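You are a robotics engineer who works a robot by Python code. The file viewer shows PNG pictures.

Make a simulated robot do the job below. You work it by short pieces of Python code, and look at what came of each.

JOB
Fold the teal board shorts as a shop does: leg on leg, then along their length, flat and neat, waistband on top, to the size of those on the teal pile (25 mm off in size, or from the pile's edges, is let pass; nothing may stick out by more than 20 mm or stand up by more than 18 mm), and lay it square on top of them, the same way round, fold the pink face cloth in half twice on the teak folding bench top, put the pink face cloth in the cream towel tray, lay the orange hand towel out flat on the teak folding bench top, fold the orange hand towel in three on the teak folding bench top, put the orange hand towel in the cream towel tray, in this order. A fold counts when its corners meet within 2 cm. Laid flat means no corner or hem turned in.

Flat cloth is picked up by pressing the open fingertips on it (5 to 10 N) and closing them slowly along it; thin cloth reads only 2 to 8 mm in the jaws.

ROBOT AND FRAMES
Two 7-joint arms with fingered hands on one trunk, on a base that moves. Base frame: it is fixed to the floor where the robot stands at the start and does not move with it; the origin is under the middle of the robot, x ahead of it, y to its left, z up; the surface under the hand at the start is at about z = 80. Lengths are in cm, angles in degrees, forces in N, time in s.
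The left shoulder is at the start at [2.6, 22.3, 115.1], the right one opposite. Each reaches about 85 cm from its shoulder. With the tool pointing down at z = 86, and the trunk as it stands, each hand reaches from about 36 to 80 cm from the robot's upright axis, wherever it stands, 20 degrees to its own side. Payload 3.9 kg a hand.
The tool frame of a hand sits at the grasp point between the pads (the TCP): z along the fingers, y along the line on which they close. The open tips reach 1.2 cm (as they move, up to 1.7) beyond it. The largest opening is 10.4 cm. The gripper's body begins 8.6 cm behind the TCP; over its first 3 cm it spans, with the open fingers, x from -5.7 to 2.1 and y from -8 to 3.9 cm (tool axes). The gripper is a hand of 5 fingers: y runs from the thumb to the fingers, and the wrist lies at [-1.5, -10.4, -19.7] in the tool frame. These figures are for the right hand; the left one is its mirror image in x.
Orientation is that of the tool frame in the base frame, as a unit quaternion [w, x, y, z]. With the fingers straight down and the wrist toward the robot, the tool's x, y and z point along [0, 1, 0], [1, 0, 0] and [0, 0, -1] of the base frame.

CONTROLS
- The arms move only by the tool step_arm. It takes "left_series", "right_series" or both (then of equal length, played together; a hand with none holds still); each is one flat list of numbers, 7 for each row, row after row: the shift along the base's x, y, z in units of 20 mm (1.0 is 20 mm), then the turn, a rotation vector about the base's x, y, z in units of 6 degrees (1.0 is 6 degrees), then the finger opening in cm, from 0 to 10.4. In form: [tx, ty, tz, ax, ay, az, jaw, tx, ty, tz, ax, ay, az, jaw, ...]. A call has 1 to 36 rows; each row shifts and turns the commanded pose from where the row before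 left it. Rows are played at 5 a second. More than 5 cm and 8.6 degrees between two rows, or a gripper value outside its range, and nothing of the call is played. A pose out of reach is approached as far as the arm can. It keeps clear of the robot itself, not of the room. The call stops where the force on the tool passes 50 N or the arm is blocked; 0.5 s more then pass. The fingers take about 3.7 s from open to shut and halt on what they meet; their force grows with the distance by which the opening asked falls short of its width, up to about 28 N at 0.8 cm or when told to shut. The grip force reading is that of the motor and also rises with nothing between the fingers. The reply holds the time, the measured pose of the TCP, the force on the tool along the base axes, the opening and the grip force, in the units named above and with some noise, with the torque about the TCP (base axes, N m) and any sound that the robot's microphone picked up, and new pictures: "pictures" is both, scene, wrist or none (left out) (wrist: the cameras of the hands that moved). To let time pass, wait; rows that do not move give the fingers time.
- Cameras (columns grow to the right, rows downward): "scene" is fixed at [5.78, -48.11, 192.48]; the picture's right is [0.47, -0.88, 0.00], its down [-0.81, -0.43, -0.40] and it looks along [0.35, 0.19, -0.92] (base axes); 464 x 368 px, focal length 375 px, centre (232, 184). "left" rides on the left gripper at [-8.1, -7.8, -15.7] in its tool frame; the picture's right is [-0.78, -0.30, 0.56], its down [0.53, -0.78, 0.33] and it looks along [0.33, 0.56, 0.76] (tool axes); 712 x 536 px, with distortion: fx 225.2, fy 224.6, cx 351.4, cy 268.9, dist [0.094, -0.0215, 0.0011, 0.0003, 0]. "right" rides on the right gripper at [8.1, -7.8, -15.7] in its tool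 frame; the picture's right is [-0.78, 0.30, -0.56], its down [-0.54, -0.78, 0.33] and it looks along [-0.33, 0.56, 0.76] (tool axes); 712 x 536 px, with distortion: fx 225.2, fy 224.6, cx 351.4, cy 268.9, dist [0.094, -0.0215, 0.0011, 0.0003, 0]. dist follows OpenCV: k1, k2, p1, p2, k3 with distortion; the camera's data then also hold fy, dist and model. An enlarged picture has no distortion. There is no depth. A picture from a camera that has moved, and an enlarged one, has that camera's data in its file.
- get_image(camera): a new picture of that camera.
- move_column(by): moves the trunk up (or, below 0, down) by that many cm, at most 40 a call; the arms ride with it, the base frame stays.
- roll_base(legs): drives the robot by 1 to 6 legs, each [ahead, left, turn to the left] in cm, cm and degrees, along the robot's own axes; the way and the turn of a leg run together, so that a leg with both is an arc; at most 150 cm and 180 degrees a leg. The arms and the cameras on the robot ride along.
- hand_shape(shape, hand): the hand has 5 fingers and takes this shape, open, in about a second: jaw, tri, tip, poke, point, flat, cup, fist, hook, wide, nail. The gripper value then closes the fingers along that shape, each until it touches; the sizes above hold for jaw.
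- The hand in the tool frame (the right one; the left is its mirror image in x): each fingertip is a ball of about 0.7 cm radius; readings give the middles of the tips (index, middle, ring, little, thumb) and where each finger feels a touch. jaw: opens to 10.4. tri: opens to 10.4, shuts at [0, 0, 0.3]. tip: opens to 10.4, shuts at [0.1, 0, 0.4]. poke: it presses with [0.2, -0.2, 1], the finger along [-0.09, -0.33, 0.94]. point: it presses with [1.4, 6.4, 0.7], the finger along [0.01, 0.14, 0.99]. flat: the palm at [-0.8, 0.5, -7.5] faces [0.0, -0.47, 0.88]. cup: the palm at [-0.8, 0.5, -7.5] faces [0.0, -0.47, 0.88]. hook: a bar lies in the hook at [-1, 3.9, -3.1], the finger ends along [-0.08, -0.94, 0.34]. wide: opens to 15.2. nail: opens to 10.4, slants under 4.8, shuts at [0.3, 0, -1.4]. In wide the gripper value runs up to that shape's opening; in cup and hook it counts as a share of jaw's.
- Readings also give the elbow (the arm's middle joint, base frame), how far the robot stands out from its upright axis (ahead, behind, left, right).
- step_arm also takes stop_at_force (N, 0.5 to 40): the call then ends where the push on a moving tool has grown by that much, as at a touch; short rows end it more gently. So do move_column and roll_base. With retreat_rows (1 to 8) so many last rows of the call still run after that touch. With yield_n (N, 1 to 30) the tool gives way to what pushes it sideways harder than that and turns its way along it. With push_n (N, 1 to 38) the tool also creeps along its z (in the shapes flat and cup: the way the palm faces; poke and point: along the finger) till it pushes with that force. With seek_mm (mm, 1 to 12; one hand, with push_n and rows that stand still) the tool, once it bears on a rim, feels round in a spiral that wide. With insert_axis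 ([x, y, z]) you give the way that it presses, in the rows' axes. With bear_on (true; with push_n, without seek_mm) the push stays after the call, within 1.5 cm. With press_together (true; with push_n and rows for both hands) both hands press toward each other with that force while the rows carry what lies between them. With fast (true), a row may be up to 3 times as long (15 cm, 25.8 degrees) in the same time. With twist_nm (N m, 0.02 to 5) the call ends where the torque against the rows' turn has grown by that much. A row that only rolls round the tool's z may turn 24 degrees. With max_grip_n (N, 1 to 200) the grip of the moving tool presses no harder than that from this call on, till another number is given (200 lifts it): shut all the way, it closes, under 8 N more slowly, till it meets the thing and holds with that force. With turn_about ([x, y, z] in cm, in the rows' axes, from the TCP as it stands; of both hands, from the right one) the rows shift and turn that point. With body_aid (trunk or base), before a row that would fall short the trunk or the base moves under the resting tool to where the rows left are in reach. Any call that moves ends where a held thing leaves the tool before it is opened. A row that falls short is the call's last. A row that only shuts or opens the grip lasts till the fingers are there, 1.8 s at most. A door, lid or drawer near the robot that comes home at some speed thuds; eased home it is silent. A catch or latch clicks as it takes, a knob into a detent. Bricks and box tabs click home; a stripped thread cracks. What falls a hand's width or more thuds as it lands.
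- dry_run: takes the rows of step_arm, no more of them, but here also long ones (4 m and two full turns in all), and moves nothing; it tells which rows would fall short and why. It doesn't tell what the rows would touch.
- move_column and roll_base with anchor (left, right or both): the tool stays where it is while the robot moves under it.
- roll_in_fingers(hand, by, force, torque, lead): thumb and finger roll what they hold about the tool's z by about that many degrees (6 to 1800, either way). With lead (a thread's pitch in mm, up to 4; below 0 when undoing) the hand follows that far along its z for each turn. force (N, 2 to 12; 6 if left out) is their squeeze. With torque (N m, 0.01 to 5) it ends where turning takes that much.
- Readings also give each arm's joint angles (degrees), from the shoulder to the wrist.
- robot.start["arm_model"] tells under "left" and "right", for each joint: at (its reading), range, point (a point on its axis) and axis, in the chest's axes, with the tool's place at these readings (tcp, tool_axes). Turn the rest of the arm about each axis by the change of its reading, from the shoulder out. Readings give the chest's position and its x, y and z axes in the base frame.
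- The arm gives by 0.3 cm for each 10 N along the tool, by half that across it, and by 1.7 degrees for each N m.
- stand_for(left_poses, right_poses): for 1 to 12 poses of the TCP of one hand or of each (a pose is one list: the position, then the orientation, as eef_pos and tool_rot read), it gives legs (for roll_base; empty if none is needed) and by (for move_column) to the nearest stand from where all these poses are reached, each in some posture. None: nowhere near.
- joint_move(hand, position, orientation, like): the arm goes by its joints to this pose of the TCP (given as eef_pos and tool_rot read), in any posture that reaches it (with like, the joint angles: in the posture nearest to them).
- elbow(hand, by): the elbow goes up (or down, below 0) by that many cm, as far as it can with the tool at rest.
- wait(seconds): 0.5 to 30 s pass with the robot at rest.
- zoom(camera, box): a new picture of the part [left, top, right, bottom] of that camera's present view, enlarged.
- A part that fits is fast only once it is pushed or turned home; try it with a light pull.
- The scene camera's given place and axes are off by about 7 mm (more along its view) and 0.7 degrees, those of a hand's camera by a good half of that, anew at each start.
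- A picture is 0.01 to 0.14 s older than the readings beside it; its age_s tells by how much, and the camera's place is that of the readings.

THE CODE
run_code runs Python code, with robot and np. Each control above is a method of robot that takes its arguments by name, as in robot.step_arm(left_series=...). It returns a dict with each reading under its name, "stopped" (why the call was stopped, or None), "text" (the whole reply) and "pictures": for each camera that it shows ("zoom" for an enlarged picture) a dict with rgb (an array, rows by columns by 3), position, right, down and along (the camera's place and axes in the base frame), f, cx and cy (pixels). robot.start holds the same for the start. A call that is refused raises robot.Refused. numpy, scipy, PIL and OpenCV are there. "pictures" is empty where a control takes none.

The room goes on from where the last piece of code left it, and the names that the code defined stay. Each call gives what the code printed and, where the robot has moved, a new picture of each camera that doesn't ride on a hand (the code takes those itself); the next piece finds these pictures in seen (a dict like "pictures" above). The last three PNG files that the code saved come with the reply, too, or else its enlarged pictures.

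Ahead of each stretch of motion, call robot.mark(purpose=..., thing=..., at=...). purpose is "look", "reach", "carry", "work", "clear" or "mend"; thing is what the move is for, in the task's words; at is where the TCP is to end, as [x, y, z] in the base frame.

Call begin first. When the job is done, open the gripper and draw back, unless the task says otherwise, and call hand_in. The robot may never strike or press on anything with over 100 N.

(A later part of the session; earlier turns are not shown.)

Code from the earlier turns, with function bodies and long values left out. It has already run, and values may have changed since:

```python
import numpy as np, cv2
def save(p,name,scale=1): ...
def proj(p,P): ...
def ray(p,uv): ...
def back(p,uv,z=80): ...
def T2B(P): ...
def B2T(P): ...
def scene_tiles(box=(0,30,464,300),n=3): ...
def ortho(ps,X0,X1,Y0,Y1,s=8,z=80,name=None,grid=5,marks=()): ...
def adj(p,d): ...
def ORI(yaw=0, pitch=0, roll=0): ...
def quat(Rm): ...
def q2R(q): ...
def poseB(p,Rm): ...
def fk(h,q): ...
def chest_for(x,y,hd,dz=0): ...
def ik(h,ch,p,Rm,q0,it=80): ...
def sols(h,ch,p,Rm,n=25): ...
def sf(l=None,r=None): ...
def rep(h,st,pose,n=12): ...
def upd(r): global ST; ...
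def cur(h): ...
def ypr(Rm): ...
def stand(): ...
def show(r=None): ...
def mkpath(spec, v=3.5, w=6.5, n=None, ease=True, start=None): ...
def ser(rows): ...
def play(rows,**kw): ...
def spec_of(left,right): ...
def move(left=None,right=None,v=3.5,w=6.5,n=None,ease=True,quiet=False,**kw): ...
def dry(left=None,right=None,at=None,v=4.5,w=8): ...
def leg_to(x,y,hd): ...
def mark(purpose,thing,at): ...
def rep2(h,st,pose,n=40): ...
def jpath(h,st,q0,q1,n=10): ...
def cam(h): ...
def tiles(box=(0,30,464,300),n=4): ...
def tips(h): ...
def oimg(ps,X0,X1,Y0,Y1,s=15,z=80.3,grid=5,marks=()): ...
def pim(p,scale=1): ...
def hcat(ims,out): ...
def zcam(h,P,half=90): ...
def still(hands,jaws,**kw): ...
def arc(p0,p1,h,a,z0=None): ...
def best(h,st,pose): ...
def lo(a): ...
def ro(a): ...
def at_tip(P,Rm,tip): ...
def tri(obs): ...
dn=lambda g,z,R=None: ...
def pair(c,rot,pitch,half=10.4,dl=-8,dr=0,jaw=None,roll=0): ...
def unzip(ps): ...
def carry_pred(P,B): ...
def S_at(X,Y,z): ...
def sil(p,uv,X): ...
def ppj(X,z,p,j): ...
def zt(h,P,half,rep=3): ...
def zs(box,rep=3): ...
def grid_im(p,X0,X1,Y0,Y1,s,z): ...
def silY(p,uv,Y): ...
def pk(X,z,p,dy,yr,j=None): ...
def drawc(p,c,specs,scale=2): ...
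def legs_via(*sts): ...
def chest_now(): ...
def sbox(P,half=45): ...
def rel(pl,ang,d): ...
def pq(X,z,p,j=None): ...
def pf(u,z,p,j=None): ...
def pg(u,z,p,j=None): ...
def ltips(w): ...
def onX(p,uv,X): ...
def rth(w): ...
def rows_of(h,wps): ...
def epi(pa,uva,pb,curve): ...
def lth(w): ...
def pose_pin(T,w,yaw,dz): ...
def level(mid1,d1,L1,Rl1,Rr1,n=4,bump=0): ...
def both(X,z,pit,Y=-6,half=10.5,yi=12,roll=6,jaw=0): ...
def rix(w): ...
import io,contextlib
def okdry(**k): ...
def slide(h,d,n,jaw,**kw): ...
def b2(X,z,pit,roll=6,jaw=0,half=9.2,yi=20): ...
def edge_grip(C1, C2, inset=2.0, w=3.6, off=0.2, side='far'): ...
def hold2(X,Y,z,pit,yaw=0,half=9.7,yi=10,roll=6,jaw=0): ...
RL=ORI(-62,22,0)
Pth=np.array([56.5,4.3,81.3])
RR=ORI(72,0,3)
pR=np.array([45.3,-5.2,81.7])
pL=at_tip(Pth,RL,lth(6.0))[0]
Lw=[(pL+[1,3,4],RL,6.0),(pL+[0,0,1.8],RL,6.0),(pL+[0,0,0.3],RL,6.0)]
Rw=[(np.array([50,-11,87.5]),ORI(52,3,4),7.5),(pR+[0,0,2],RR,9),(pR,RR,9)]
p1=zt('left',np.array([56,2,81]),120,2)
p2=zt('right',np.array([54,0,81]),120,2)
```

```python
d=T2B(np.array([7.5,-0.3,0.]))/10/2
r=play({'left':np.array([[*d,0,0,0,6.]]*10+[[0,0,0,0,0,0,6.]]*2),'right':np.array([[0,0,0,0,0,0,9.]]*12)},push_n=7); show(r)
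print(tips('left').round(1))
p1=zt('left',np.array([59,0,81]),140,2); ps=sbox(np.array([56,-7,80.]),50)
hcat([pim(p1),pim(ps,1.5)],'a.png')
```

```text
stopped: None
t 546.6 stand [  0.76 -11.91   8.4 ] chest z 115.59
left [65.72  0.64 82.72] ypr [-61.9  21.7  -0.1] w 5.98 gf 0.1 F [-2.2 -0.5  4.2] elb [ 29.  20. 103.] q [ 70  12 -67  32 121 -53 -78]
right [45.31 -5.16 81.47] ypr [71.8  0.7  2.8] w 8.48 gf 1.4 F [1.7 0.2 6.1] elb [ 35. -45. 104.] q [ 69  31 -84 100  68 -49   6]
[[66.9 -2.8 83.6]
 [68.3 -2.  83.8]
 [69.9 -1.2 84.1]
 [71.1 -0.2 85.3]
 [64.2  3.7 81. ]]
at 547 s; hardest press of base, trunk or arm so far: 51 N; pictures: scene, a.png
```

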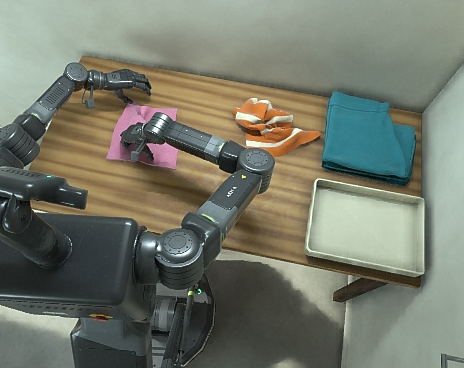

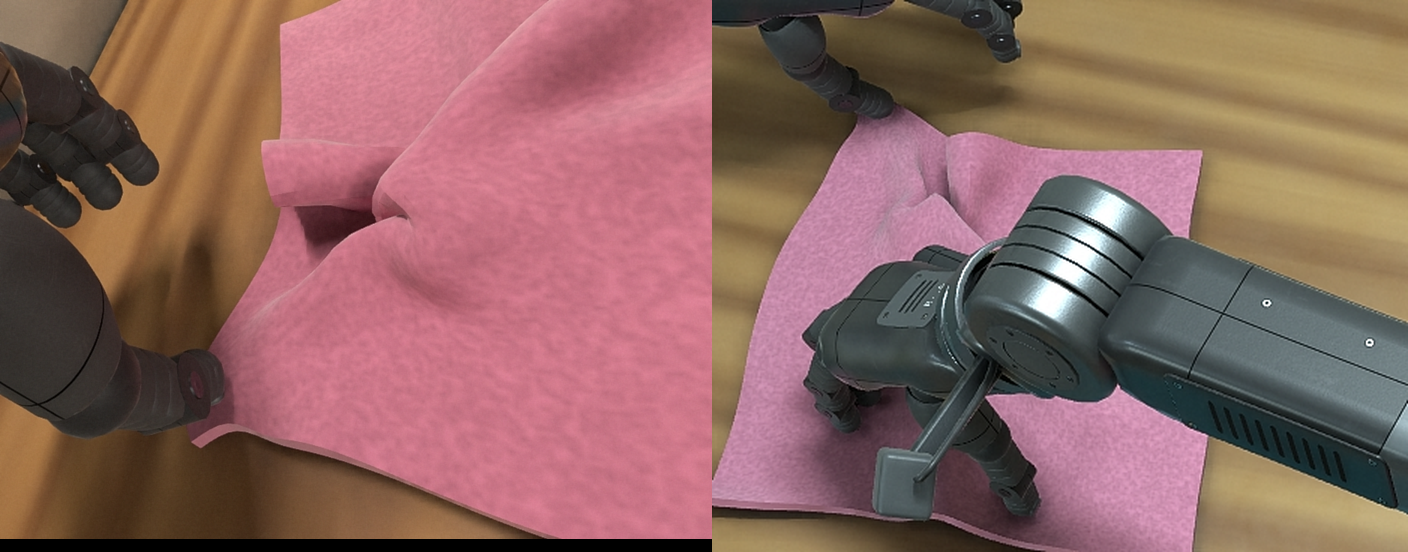

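```python
o=oimg([ps],38,72,-24,10,s=18); 
Rw=[(np.array([45.8,-5.8,85]),ORI(68,0,3),8.0),(np.array([55,-11,87]),ORI(40,0,5),5),(np.array([63,-11.8,85]),ORI(14,0,6),3.6)]
if okdry(right=Rw):
    mark('reach','pink face cloth',[63,-11.8,81.7])
    r=move(right=Rw,v=3,w=7.5)
p2=zt('right',np.array([63,-8,81]),150,2)
hcat([o,oimg([p2],54,72,-20,8,s=30,grid=2)],'a.png')
print(tips('right').round(1))
```

```text
stopped: None
t 549.2 stand [  0.76 -11.91   8.4 ] chest z 115.57
left [65.73  0.66 82.69] ypr [-61.9  21.7  -0.1] w 5.95 gf 0.1 F [-2.1 -0.1  4.6] elb [ 29.  20. 103.] q [ 70  12 -67  33 121 -52 -77]
right [ 62.92 -11.92  84.67] ypr [14.2 -0.5  6.3] w 3.81 gf 0.0 F [ 0.7  0.2 -0.1] elb [ 36. -43. 105.] q [ 72  28 -76  81  47 -61  53]
[[ 65.2 -10.7  84.2]
 [ 65.6 -12.3  84.1]
 [ 66.1 -13.9  84.4]
 [ 66.7 -15.5  85.4]
 [ 60.5 -12.5  84.4]]
at 549 s; hardest press of base, trunk or arm so far: 51 N; pictures: scene, a.png
```

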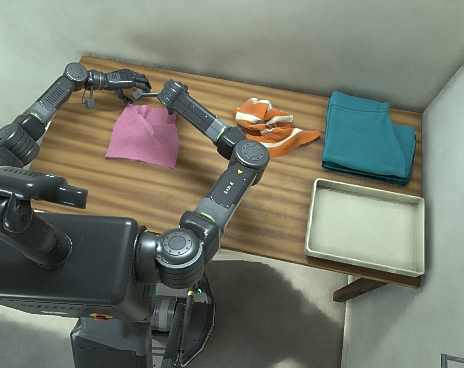

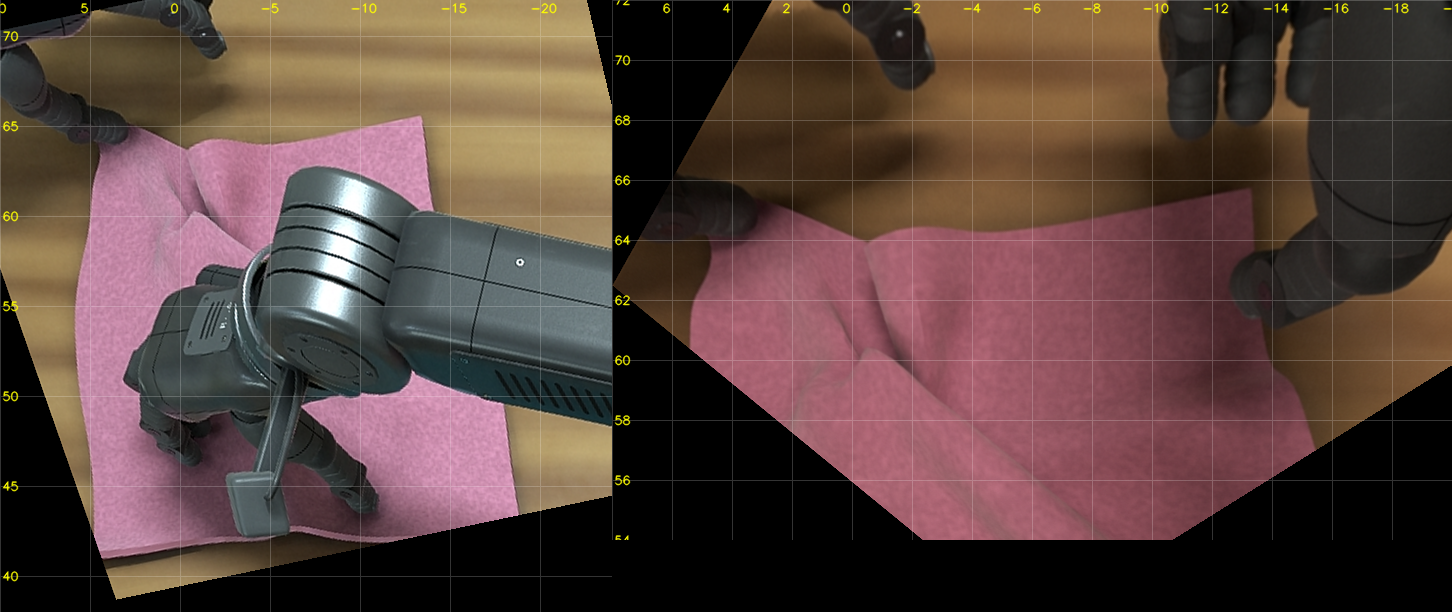

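```python
r=move(right=[(np.array([63.15,-11.5,81.7]),ORI(13,0,6),3.6)],v=1.6,quiet=True)
r=still(['right'],[3.6]*3,push_n=6); print(tips('right').round(1))
r=still(['right'],list(np.linspace(3.6,0,8))+[0],push_n=6,max_grip_n=14); show(r)
p2=zt('right',cur('right')[0],100,2)
mark('mend','pink face cloth',[64,-16,82])
r=move(right=[(np.array([63.6,-12.5,82.1]),None,0),(np.array([64.3,-15.8,82.1]),ORI(10,0,6),0)],v=1.2)
p1=zt('left',np.array([62,-3,81]),140,2); ps=sbox(np.array([55,-7,80.]),50)
hcat([pim(p2),pim(p1)],'a.png'); hcat([oimg([ps],38,72,-24,10,s=22,grid=2)],'b.png')
```

```text
[[ 65.5 -10.3  81. ]
 [ 65.9 -11.8  80.9]
 [ 66.3 -13.4  81.2]
 [ 66.9 -15.1  82.2]
 [ 60.7 -12.   81.2]]
stopped: None
t 555.3 stand [  0.75 -11.9    8.4 ] chest z 115.65
left [65.71  0.65 82.69] ypr [-61.9  21.7  -0. ] w 5.95 gf 0.0 F [-1.6 -0.6  4.1] elb [ 29.  20. 103.] q [ 70  12 -67  32 121 -53 -78]
right [ 63.18 -11.36  81.19] ypr [13.2  0.2  6. ] w 1.22 gf 14.3 F [0.  0.1 6.7] elb [ 36. -42. 103.] q [ 69  25 -78  77  43 -57  56]
stopped: None
t 556.8 stand [  0.76 -11.91   8.4 ] chest z 115.65
left [65.76  0.6  82.7 ] ypr [-61.9  21.7  -0.1] w 5.98 gf 0.0 F [-1.7 -0.7  4.7] elb [ 29.  20. 103.] q [ 70  12 -67  32 121 -53 -78]
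right [ 64.26 -15.84  81.77] ypr [ 9.6 -0.2  6. ] w 0.83 gf 6.0 F [ 0.8  0.4 -0.1] elb [ 35. -45. 104.] q [ 69  30 -76  79  44 -58  55]
at 557 s; hardest press of base, trunk or arm so far: 51 N; pictures: scene, a.png, b.png
```

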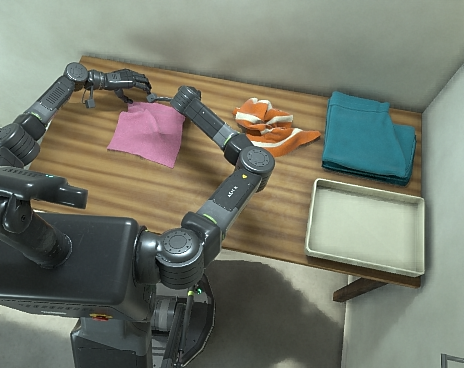

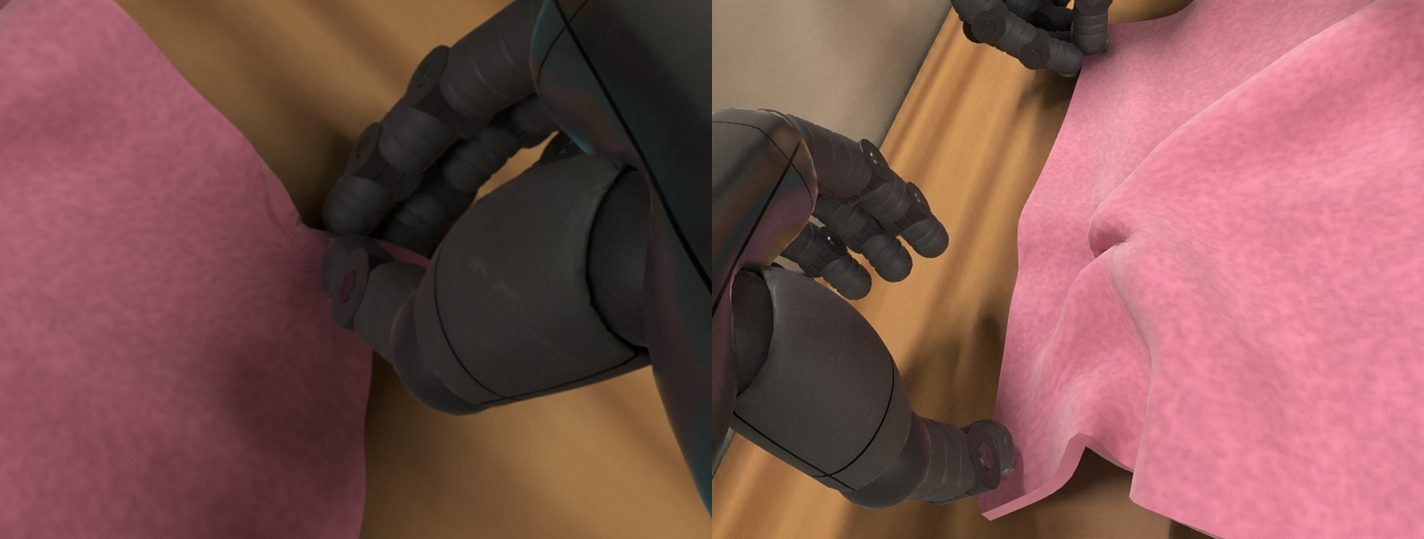

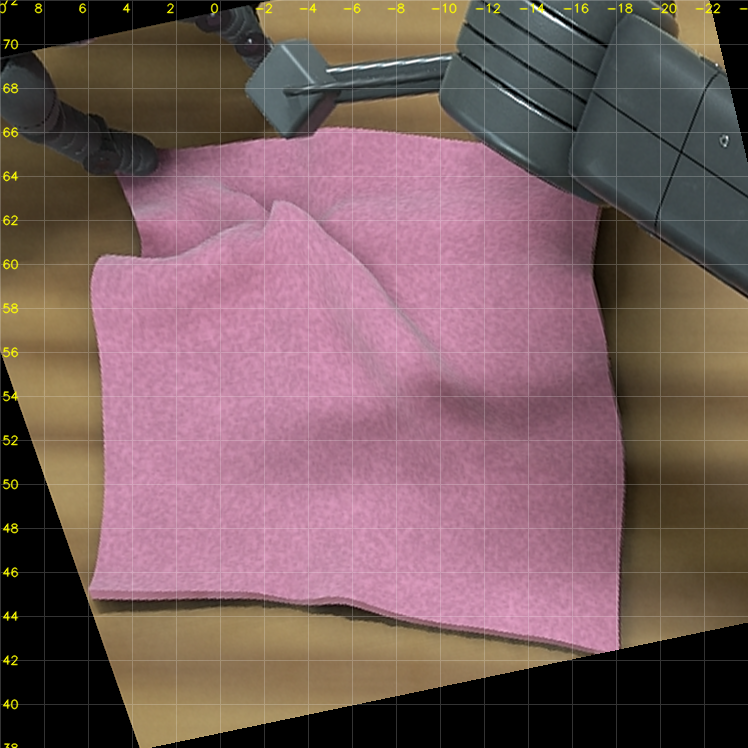

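```python
mark('reach','pink face cloth',[65,2.5,81.7])
r=move(right=[(np.array([64.3,-14.6,81.9]),None,0)],n=2,ease=False,quiet=True)
r=slide('left',[2.6,0,0],4,6.0,push_n=6); show(r)
p1=zt('left',np.array([62,-1,81]),140,2)
p,_=cur('left')
Lw=[(p+[0,0.3,3],ORI(-58,18,0),5.5),(np.array([65,3.2,85.5]),ORI(-14,0,-6),3.4)]
if okdry(left=Lw):
    r=move(left=Lw,v=3,w=7.5)
p2=zt('left',np.array([63,1,81]),120,2); ps=sbox(np.array([55,-7,80.]),50)
hcat([pim(p1),pim(p2)],'a.png'); hcat([oimg([ps],38,72,-24,10,s=22,grid=2),oimg([p2],54,72,-8,10,s=40,grid=2)],'b.png')
print(tips('left').round(1))
```

```text
stopped: None
t 558.7 stand [  0.76 -11.91   8.4 ] chest z 115.65
left [67.26  0.55 82.73] ypr [-61.9  21.6  -0.1] w 6.02 gf 0.1 F [-1.5  0.3  5.6] elb [ 31.  15. 105.] q [ 74   3 -64  12 123 -59 -87]
right [ 64.3  -14.63  81.93] ypr [ 9.6 -0.2  6. ] w 0.83 gf 5.9 F [ 0.8 -0.2 -0.2] elb [ 36. -44. 104.] q [ 69  29 -76  78  43 -59  56]
stopped: None
t 560.9 stand [  0.76 -11.91   8.4 ] chest z 115.7
left [65.12  3.36 85.24] ypr [-14.3   0.4  -5.7] w 3.33 gf 0.0 F [-0.2 -0.3  0. ] elb [ 30.  24. 112.] q [  88   20 -102   62   80  -39   28]
right [ 64.32 -14.59  81.9 ] ypr [ 9.6 -0.3  6. ] w 0.83 gf 5.8 F [ 0.9  0.1 -0.2] elb [ 36. -44. 104.] q [ 69  29 -76  78  43 -59  56]
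[[67.4  2.1 84.9]
 [67.7  3.8 84.7]
 [68.2  5.4 85. ]
 [68.7  7.  86. ]
 [62.7  4.  85. ]]
at 561 s; hardest press of base, trunk or arm so far: 51 N; pictures: scene, a.png, b.png
```

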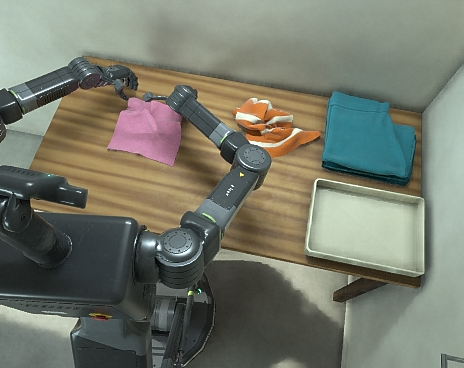

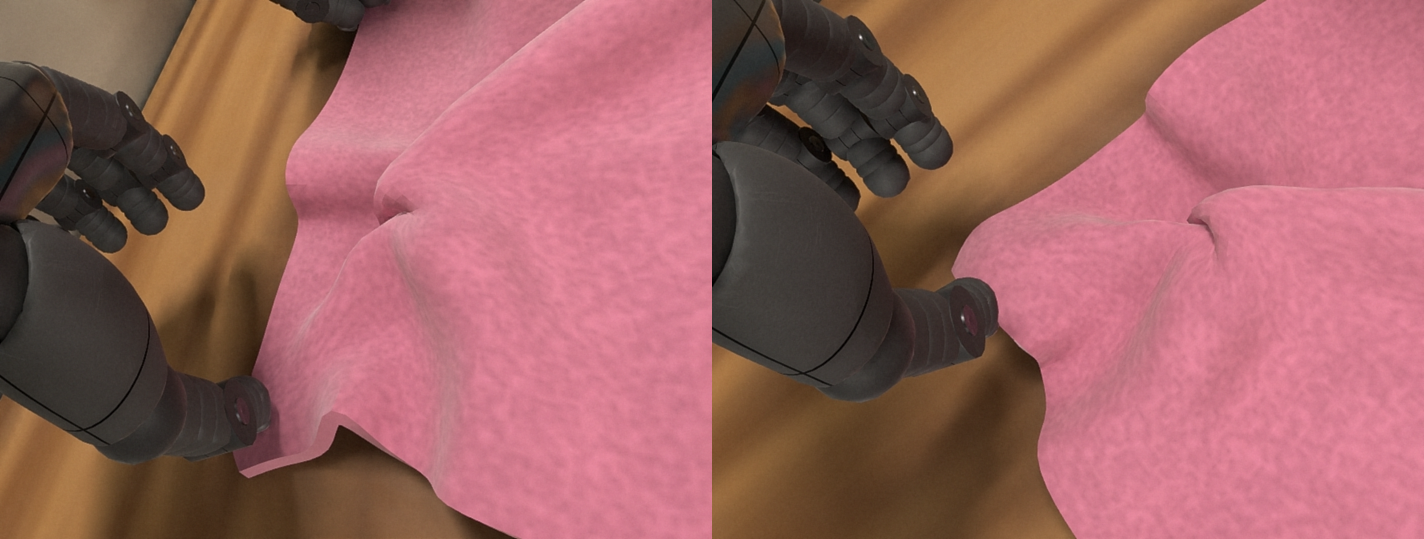

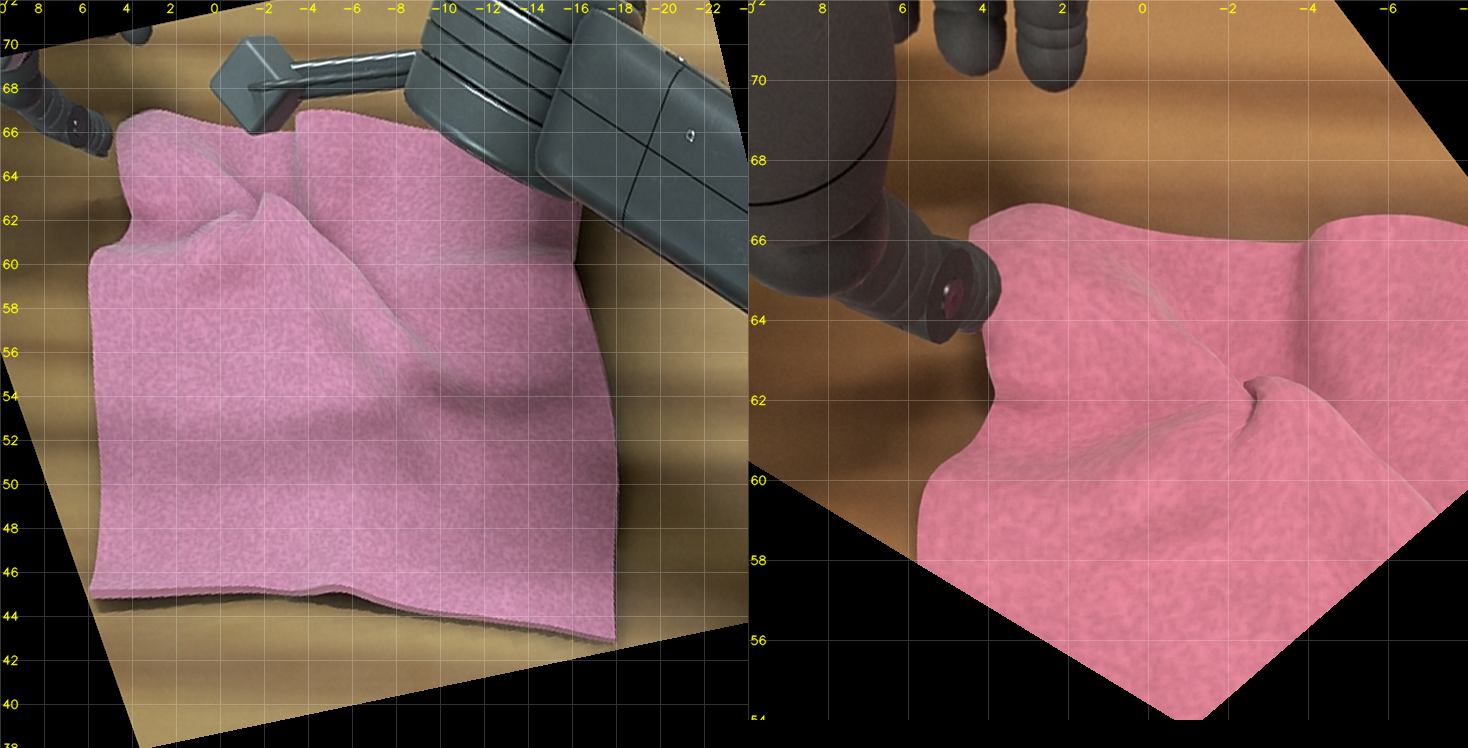

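```python
pa=zt('left',np.array([65,2,81]),70,2); pb=zt('right',np.array([65,2,81]),60,2)
hcat([pim(pa),pim(pb)],'a.png')
hcat([oimg([pa],58,70,-4,8,s=50,grid=1),oimg([pb],58,70,-4,8,s=50,grid=1)],'b.png')
```

```text
at 561 s; hardest press of base, trunk or arm so far: 51 N; pictures: a.png, b.png
```

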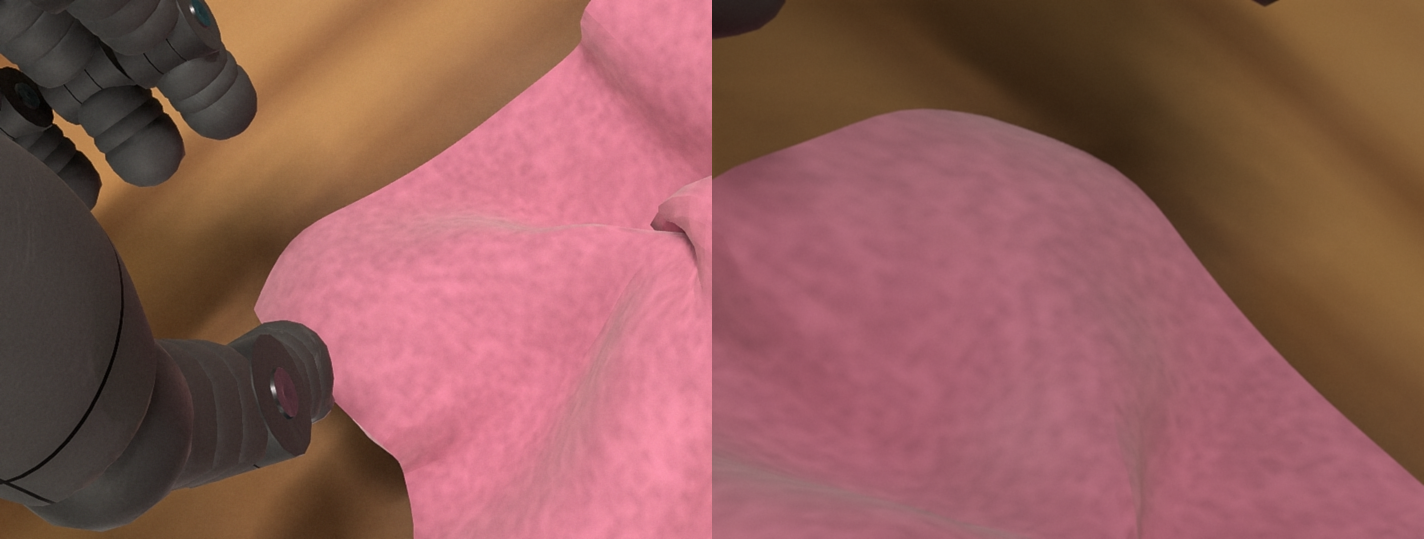

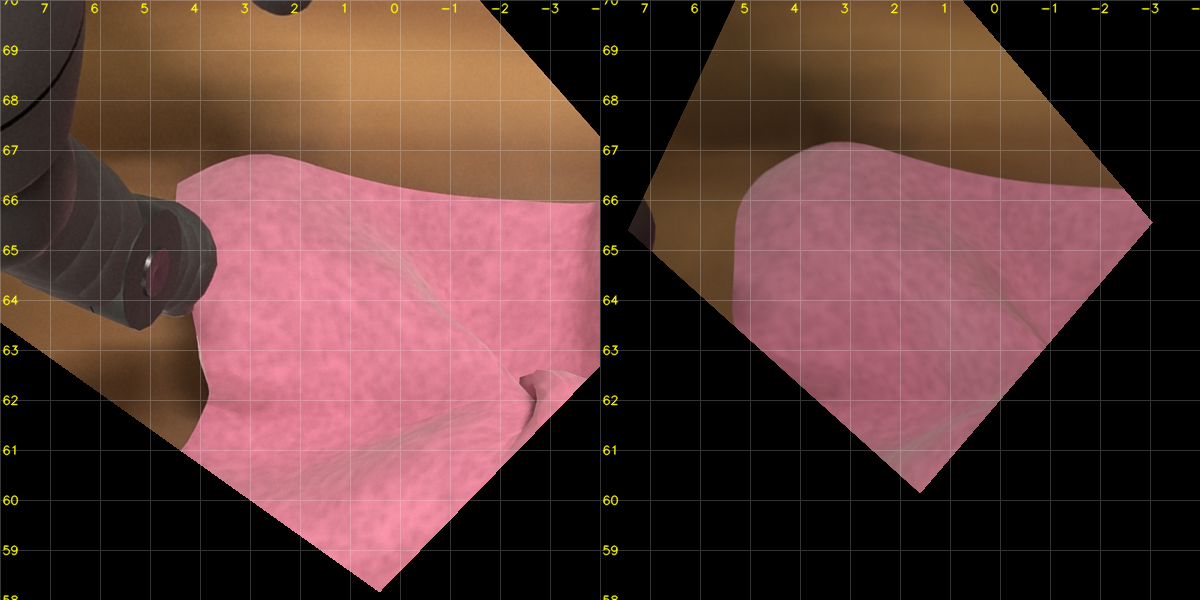

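```python
Lw=[(np.array([64.45,1.7,83.5]),ORI(-13,0,-8),3.3),(np.array([64.45,1.7,81.6]),ORI(-13,0,-8),3.3)]
if okdry(left=Lw):
    r=move(left=Lw,v=1.5,quiet=True)
    r=still(['left'],[3.3]*3,push_n=6); print(tips('left').round(1))
    pa=zt('left',np.array([65,1,81]),90,1)
    r=still(['left'],list(np.linspace(3.3,0,8))+[0],push_n=6,max_grip_n=14); show(r)
pb=zt('left',cur('left')[0],90,2); pc=zt('right',cur('left')[0],70,2); pd=zt('left',cur('right')[0],50,2)
hcat([pim(pa),pim(pb)],'a.png');hcat([pim(pc),pim(pd)],'b.png')
ps=sbox(np.array([52,-7,80.]),50);hcat([oimg([ps],38,72,-24,10,s=22,grid=2)],'c.png')
```

```text
[[66.7  0.4 80.9]
 [67.   2.1 80.7]
 [67.4  3.7 80.9]
 [67.9  5.3 81.9]
 [61.9  2.1 81. ]]
stopped: None
t 566.2 stand [  0.75 -11.9    8.4 ] chest z 115.73
left [64.44  1.43 81.14] ypr [-12.9  -0.   -8.1] w 1.12 gf 13.8 F [-0.2 -0.4  6.9] elb [ 30.  23. 110.] q [  84   17 -103   59   79  -35   32]
right [ 64.29 -14.61  81.93] ypr [ 9.6 -0.2  6. ] w 0.83 gf 6.4 F [ 0.8  0.3 -0.2] elb [ 36. -44. 104.] q [ 69  29 -76  78  43 -59  56]
at 566 s; hardest press of base, trunk or arm so far: 51 N; pictures: scene, a.png, b.png, c.png
```

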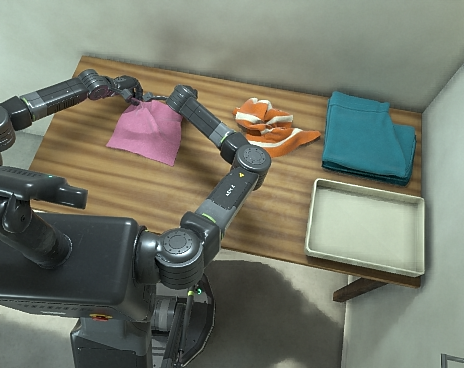

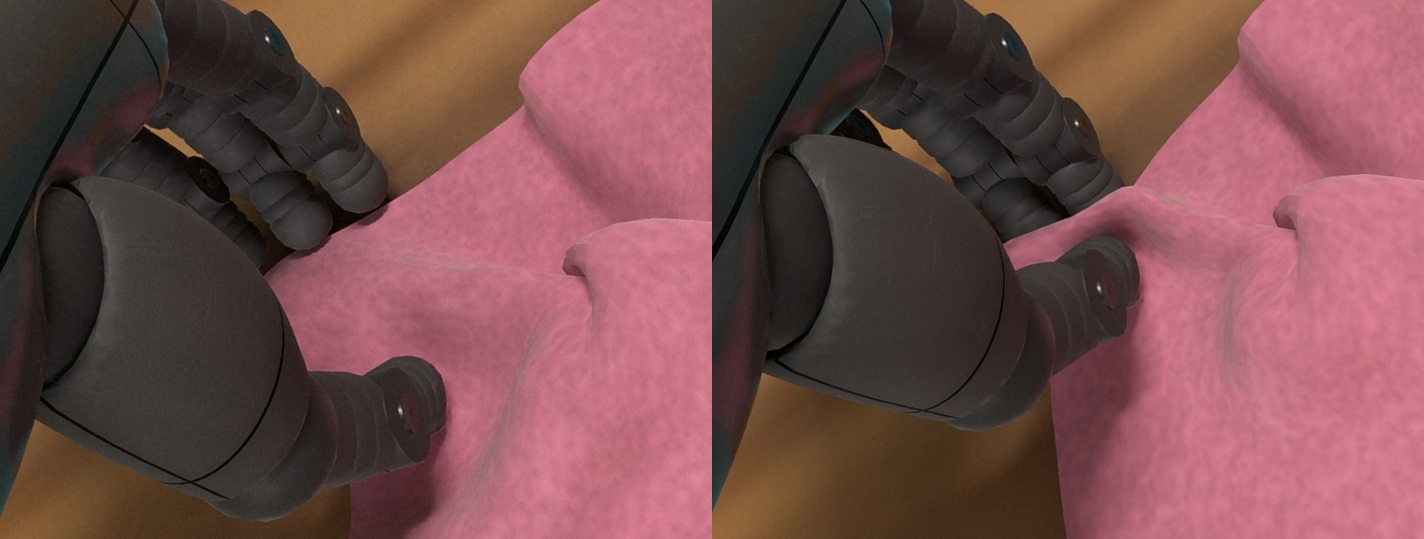

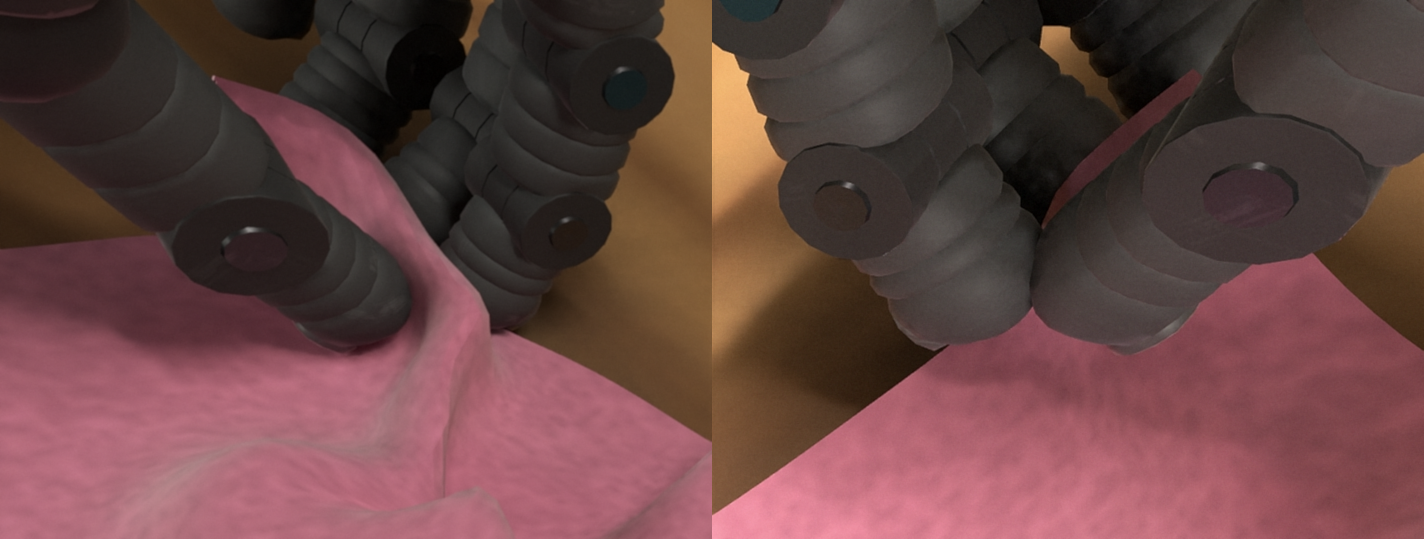

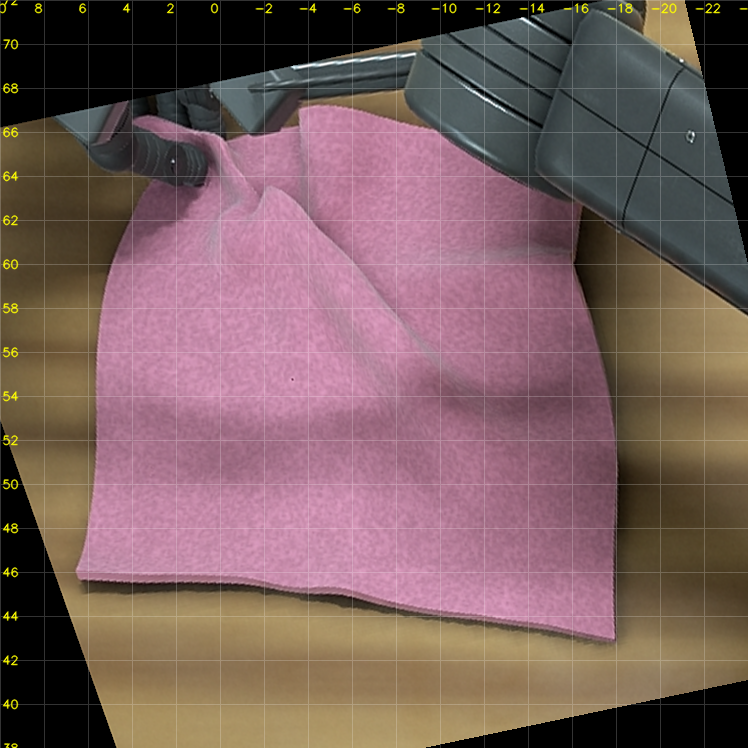

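```python
Lw=[(np.array([63.6,2.2,84.0]),ORI(-14,3,-8),0),(np.array([57.5,3.4,88.5]),ORI(-17,12,-7),0),(np.array([52.5,3.6,85.5]),ORI(-19,18,-6),0)]
Rw=[(np.array([63.0,-15.2,84.2]),ORI(9,3,6),0),(np.array([55,-15.2,89.3]),ORI(8,12,6),0),(np.array([48.2,-15.2,85.5]),ORI(7,18,6),0)]
Lf=(np.array([48.9,3.6,82.5]),ORI(-19,20,-6),0);Rf=(np.array([44,-15.2,82.5]),ORI(7,20,6),0)
if okdry(left=Lw+[Lf],right=Rw+[Rf]):
    mark('work','pink face cloth',Lf[0])
    r=move(left=Lw,right=Rw,v=2.2,max_grip_n=16)
    pl=zt('left',np.array([48,2,81]),130,2); pr=zt('right',np.array([45,-13,81]),130,2)
    hcat([pim(pl),pim(pr)],'a.png')
    ps=sbox(np.array([50,-7,80.]),50)
    hcat([oimg([ps],36,64,-24,10,s=20,grid=2),oimg([pl],36,64,-6,10,s=20,grid=2),oimg([pr],36,64,-24,-6,s=20,grid=2)],'b.png')
```

```text
stopped: None
t 568.9 stand [  0.76 -11.91   8.4 ] chest z 115.67
left [52.37  3.73 85.12] ypr [-19.1  17.9  -6.1] w 0.42 gf 7.1 F [-0.6 -1.6 -0.1] elb [ 20.  35. 108.] q [ 76  45 -96 106  26 -35  67]
right [ 48.23 -15.15  85.52] ypr [ 7.3 18.   5.8] w 0.64 gf 7.4 F [ 1.1  1.5 -0.1] elb [ 31. -51. 101.] q [ 57  42 -81 125   5 -80  87]
at 569 s; hardest press of base, trunk or arm so far: 51 N; pictures: scene, a.png, b.png
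```

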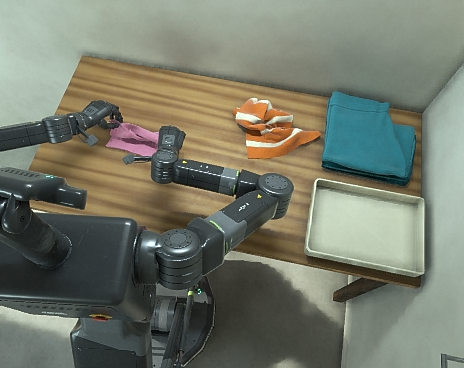

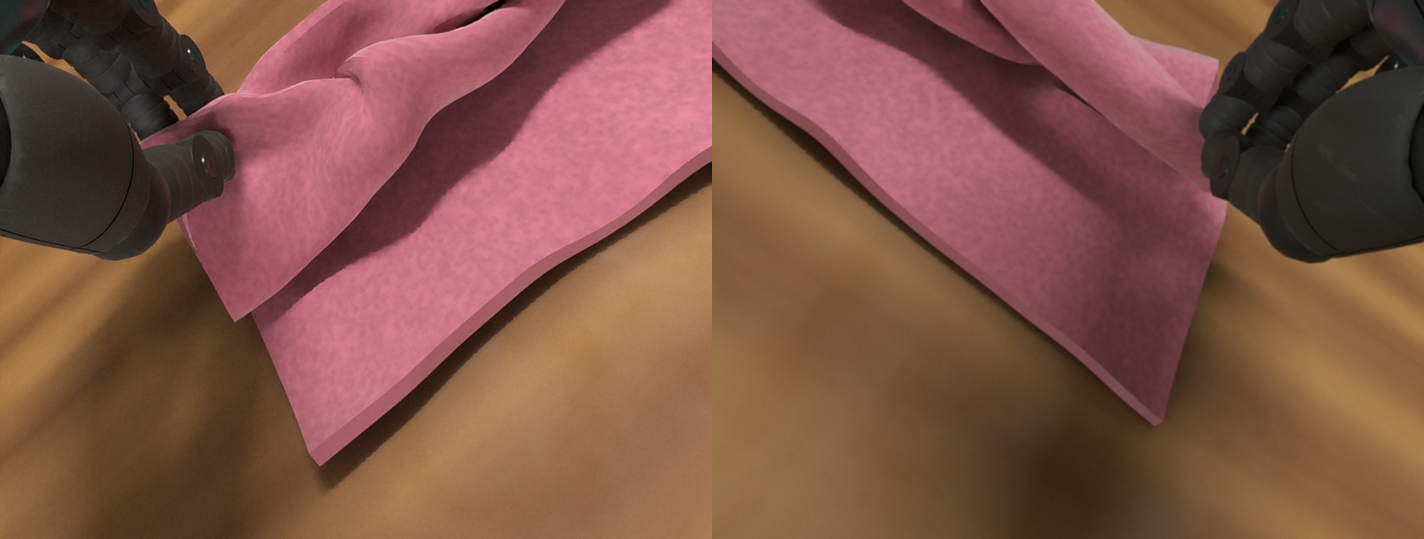

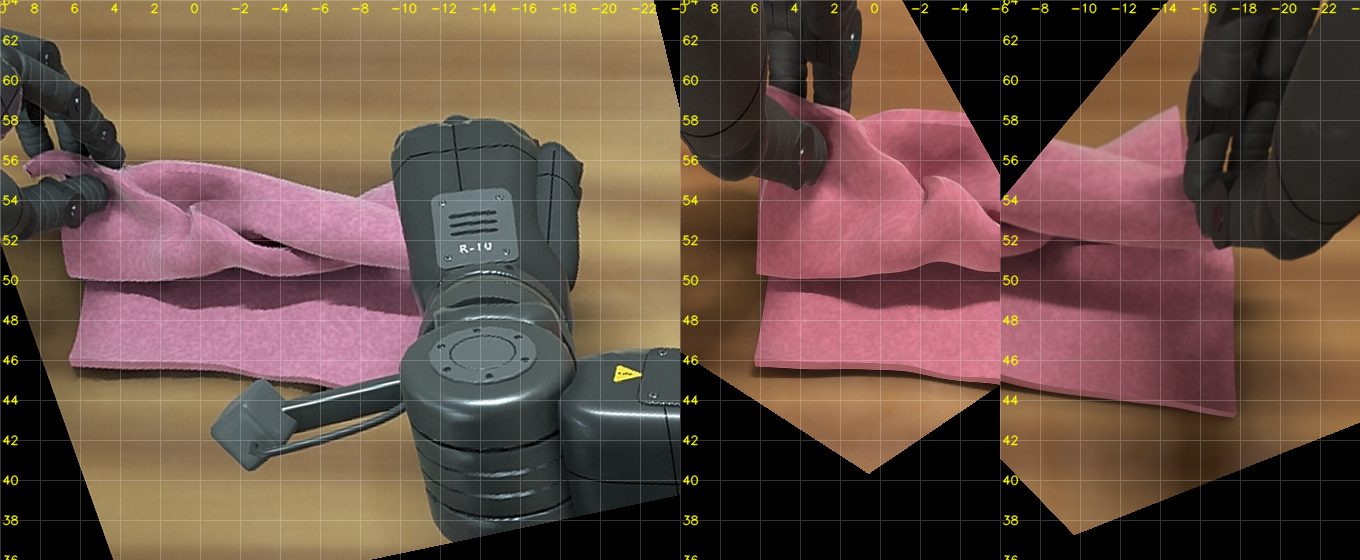

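```python
def foldW(p1,p2,p3):
    Lw=[(np.array([57,3.6,89.5]),ORI(-18,(18+p1)/2,-6),0),(np.array([59.5,3.6,89.3]),ORI(-18,p1,-6),0),(np.array([53.5,3.6,88.2]),ORI(-19,p2,-6),0),(np.array([49,3.6,83.5]),ORI(-19,p3,-6),0)]
    Rw=[(np.array([53,-15.2,90.5]),ORI(8,(18+p1)/2,6),0),(np.array([56.5,-15.2,91.3]),ORI(8,p1,6),0),(np.array([49.5,-15.2,89.5]),ORI(8,p2,6),0),(np.array([44,-15.2,83.5]),ORI(8,p3,6),0)]
    return Lw,Rw
for at in [None,(-8,-11.9,8.4),(-14,-11.9,8.4)]:
  for ps_ in [(45,45,30),(55,55,40)]:
    Lw,Rw=foldW(*ps_); b=io.StringIO()
    with contextlib.redirect_stdout(b): ok=okdry(left=Lw,right=Rw,at=at)
    print(at,ps_,ok,b.getvalue()[:400])
```

```text
None (45, 45, 30) True 
None (55, 55, 40) True 
(-8, -11.9, 8.4) (45, 45, 30) True 
(-8, -11.9, 8.4) (55, 55, 40) True 
(-14, -11.9, 8.4) (45, 45, 30) True 
(-14, -11.9, 8.4) (55, 55, 40) True
at 569 s; hardest press of base, trunk or arm so far: 51 N; pictures: scene
```

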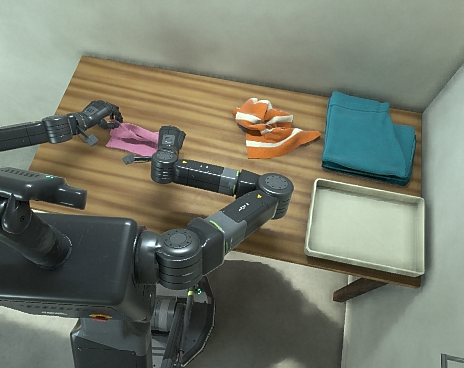

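```python
Lw,Rw=foldW(58,55,40)
mark('mend','pink face cloth',Lw[1][0])
r=move(left=Lw[:2],right=Rw[:2],v=2.2,w=6)
pl=zt('left',np.array([54,0,83]),150,1); pr=zt('right',np.array([52,-11,83]),150,1)
hcat([pim(pl),pim(pr)],'a.png')
ps=sbox(np.array([52,-7,82.]),50)
hcat([pim(ps,2)],'b.png')
```

```text
stopped: None
t 571.4 stand [  0.76 -11.91   8.4 ] chest z 115.65
left [59.48  3.58 89.22] ypr [-17.6  57.9  -6.4] w 0.35 gf 6.7 F [-0.7 -0.5  0.2] elb [12. 27. 90.] q [ 29  28 -40  93 -51  -5  91]
right [ 56.41 -15.16  91.23] ypr [ 7.7 57.7  6.4] w 0.58 gf 7.0 F [1.  0.5 0. ] elb [ 29. -51.  98.] q [ 51  42 -84 113 -46 -69 104]
at 572 s; hardest press of base, trunk or arm so far: 51 N; pictures: scene, a.png, b.png
```

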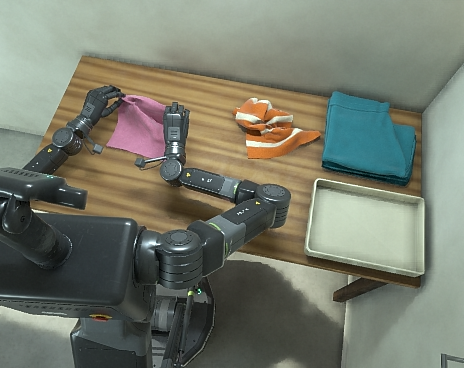

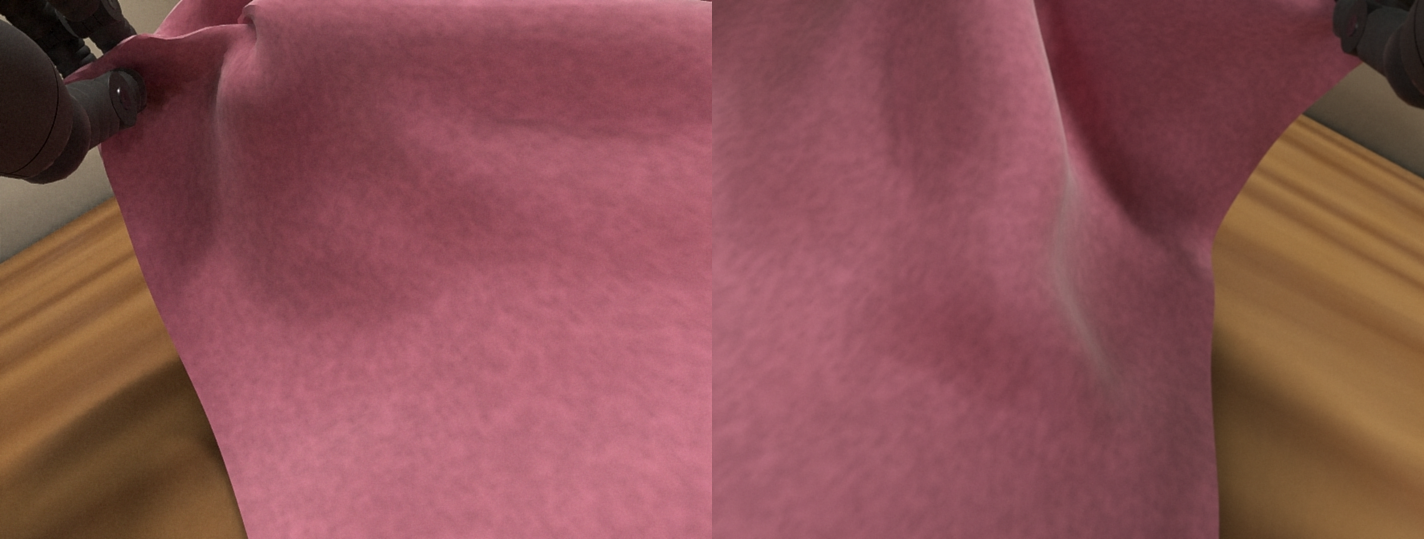

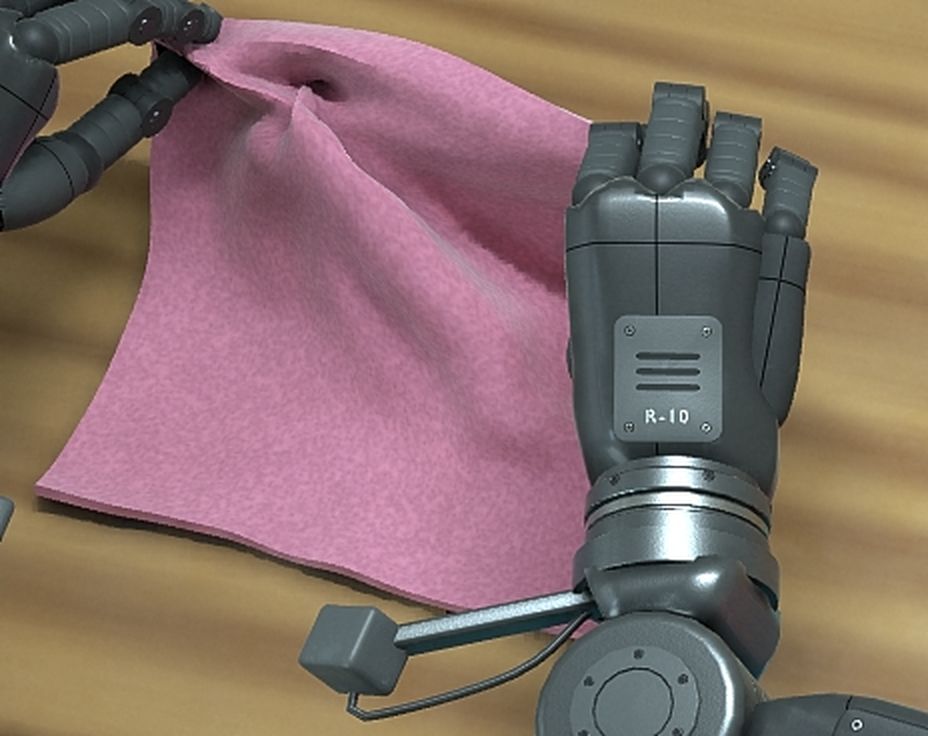

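```python
Lw=[(np.array([57.5,3.6,88.0]),ORI(-18,58,-6),0),(np.array([52.3,3.6,86.6]),ORI(-19,55,-6),0)]
Rw=[(np.array([54.0,-15.2,89.8]),ORI(8,58,6),0),(np.array([47.8,-15.2,87.3]),ORI(8,55,6),0)]
if okdry(left=Lw,right=Rw):
    mark('work','pink face cloth',[49,3.6,83.5])
    r=move(left=Lw,right=Rw,v=1.8,w=6)
pl=zt('left',np.array([51,0,83]),150,1); pr=zt('right',np.array([48,-11,83]),150,1)
hcat([pim(pl),pim(pr)],'a.png')
ps=sbox(np.array([52,-7,82.]),50)
hcat([pim(ps,2)],'b.png')
```

```text
stopped: None
t 574.1 stand [  0.76 -11.91   8.4 ] chest z 115.6
left [52.25  3.59 86.69] ypr [-19.1  55.3  -5.5] w 0.35 gf 7.3 F [-0.4 -0.8 -0.2] elb [ 6. 29. 89.] q [ 18  35 -40 105 -50  -9  89]
right [ 47.9  -15.27  87.28] ypr [ 8.4 55.4  5.7] w 0.58 gf 7.3 F [0.6 0.6 0.2] elb [ 26. -52.  96.] q [ 43  42 -90 121 -54 -79 102]
at 574 s; hardest press of base, trunk or arm so far: 51 N; pictures: scene, a.png, b.png
```

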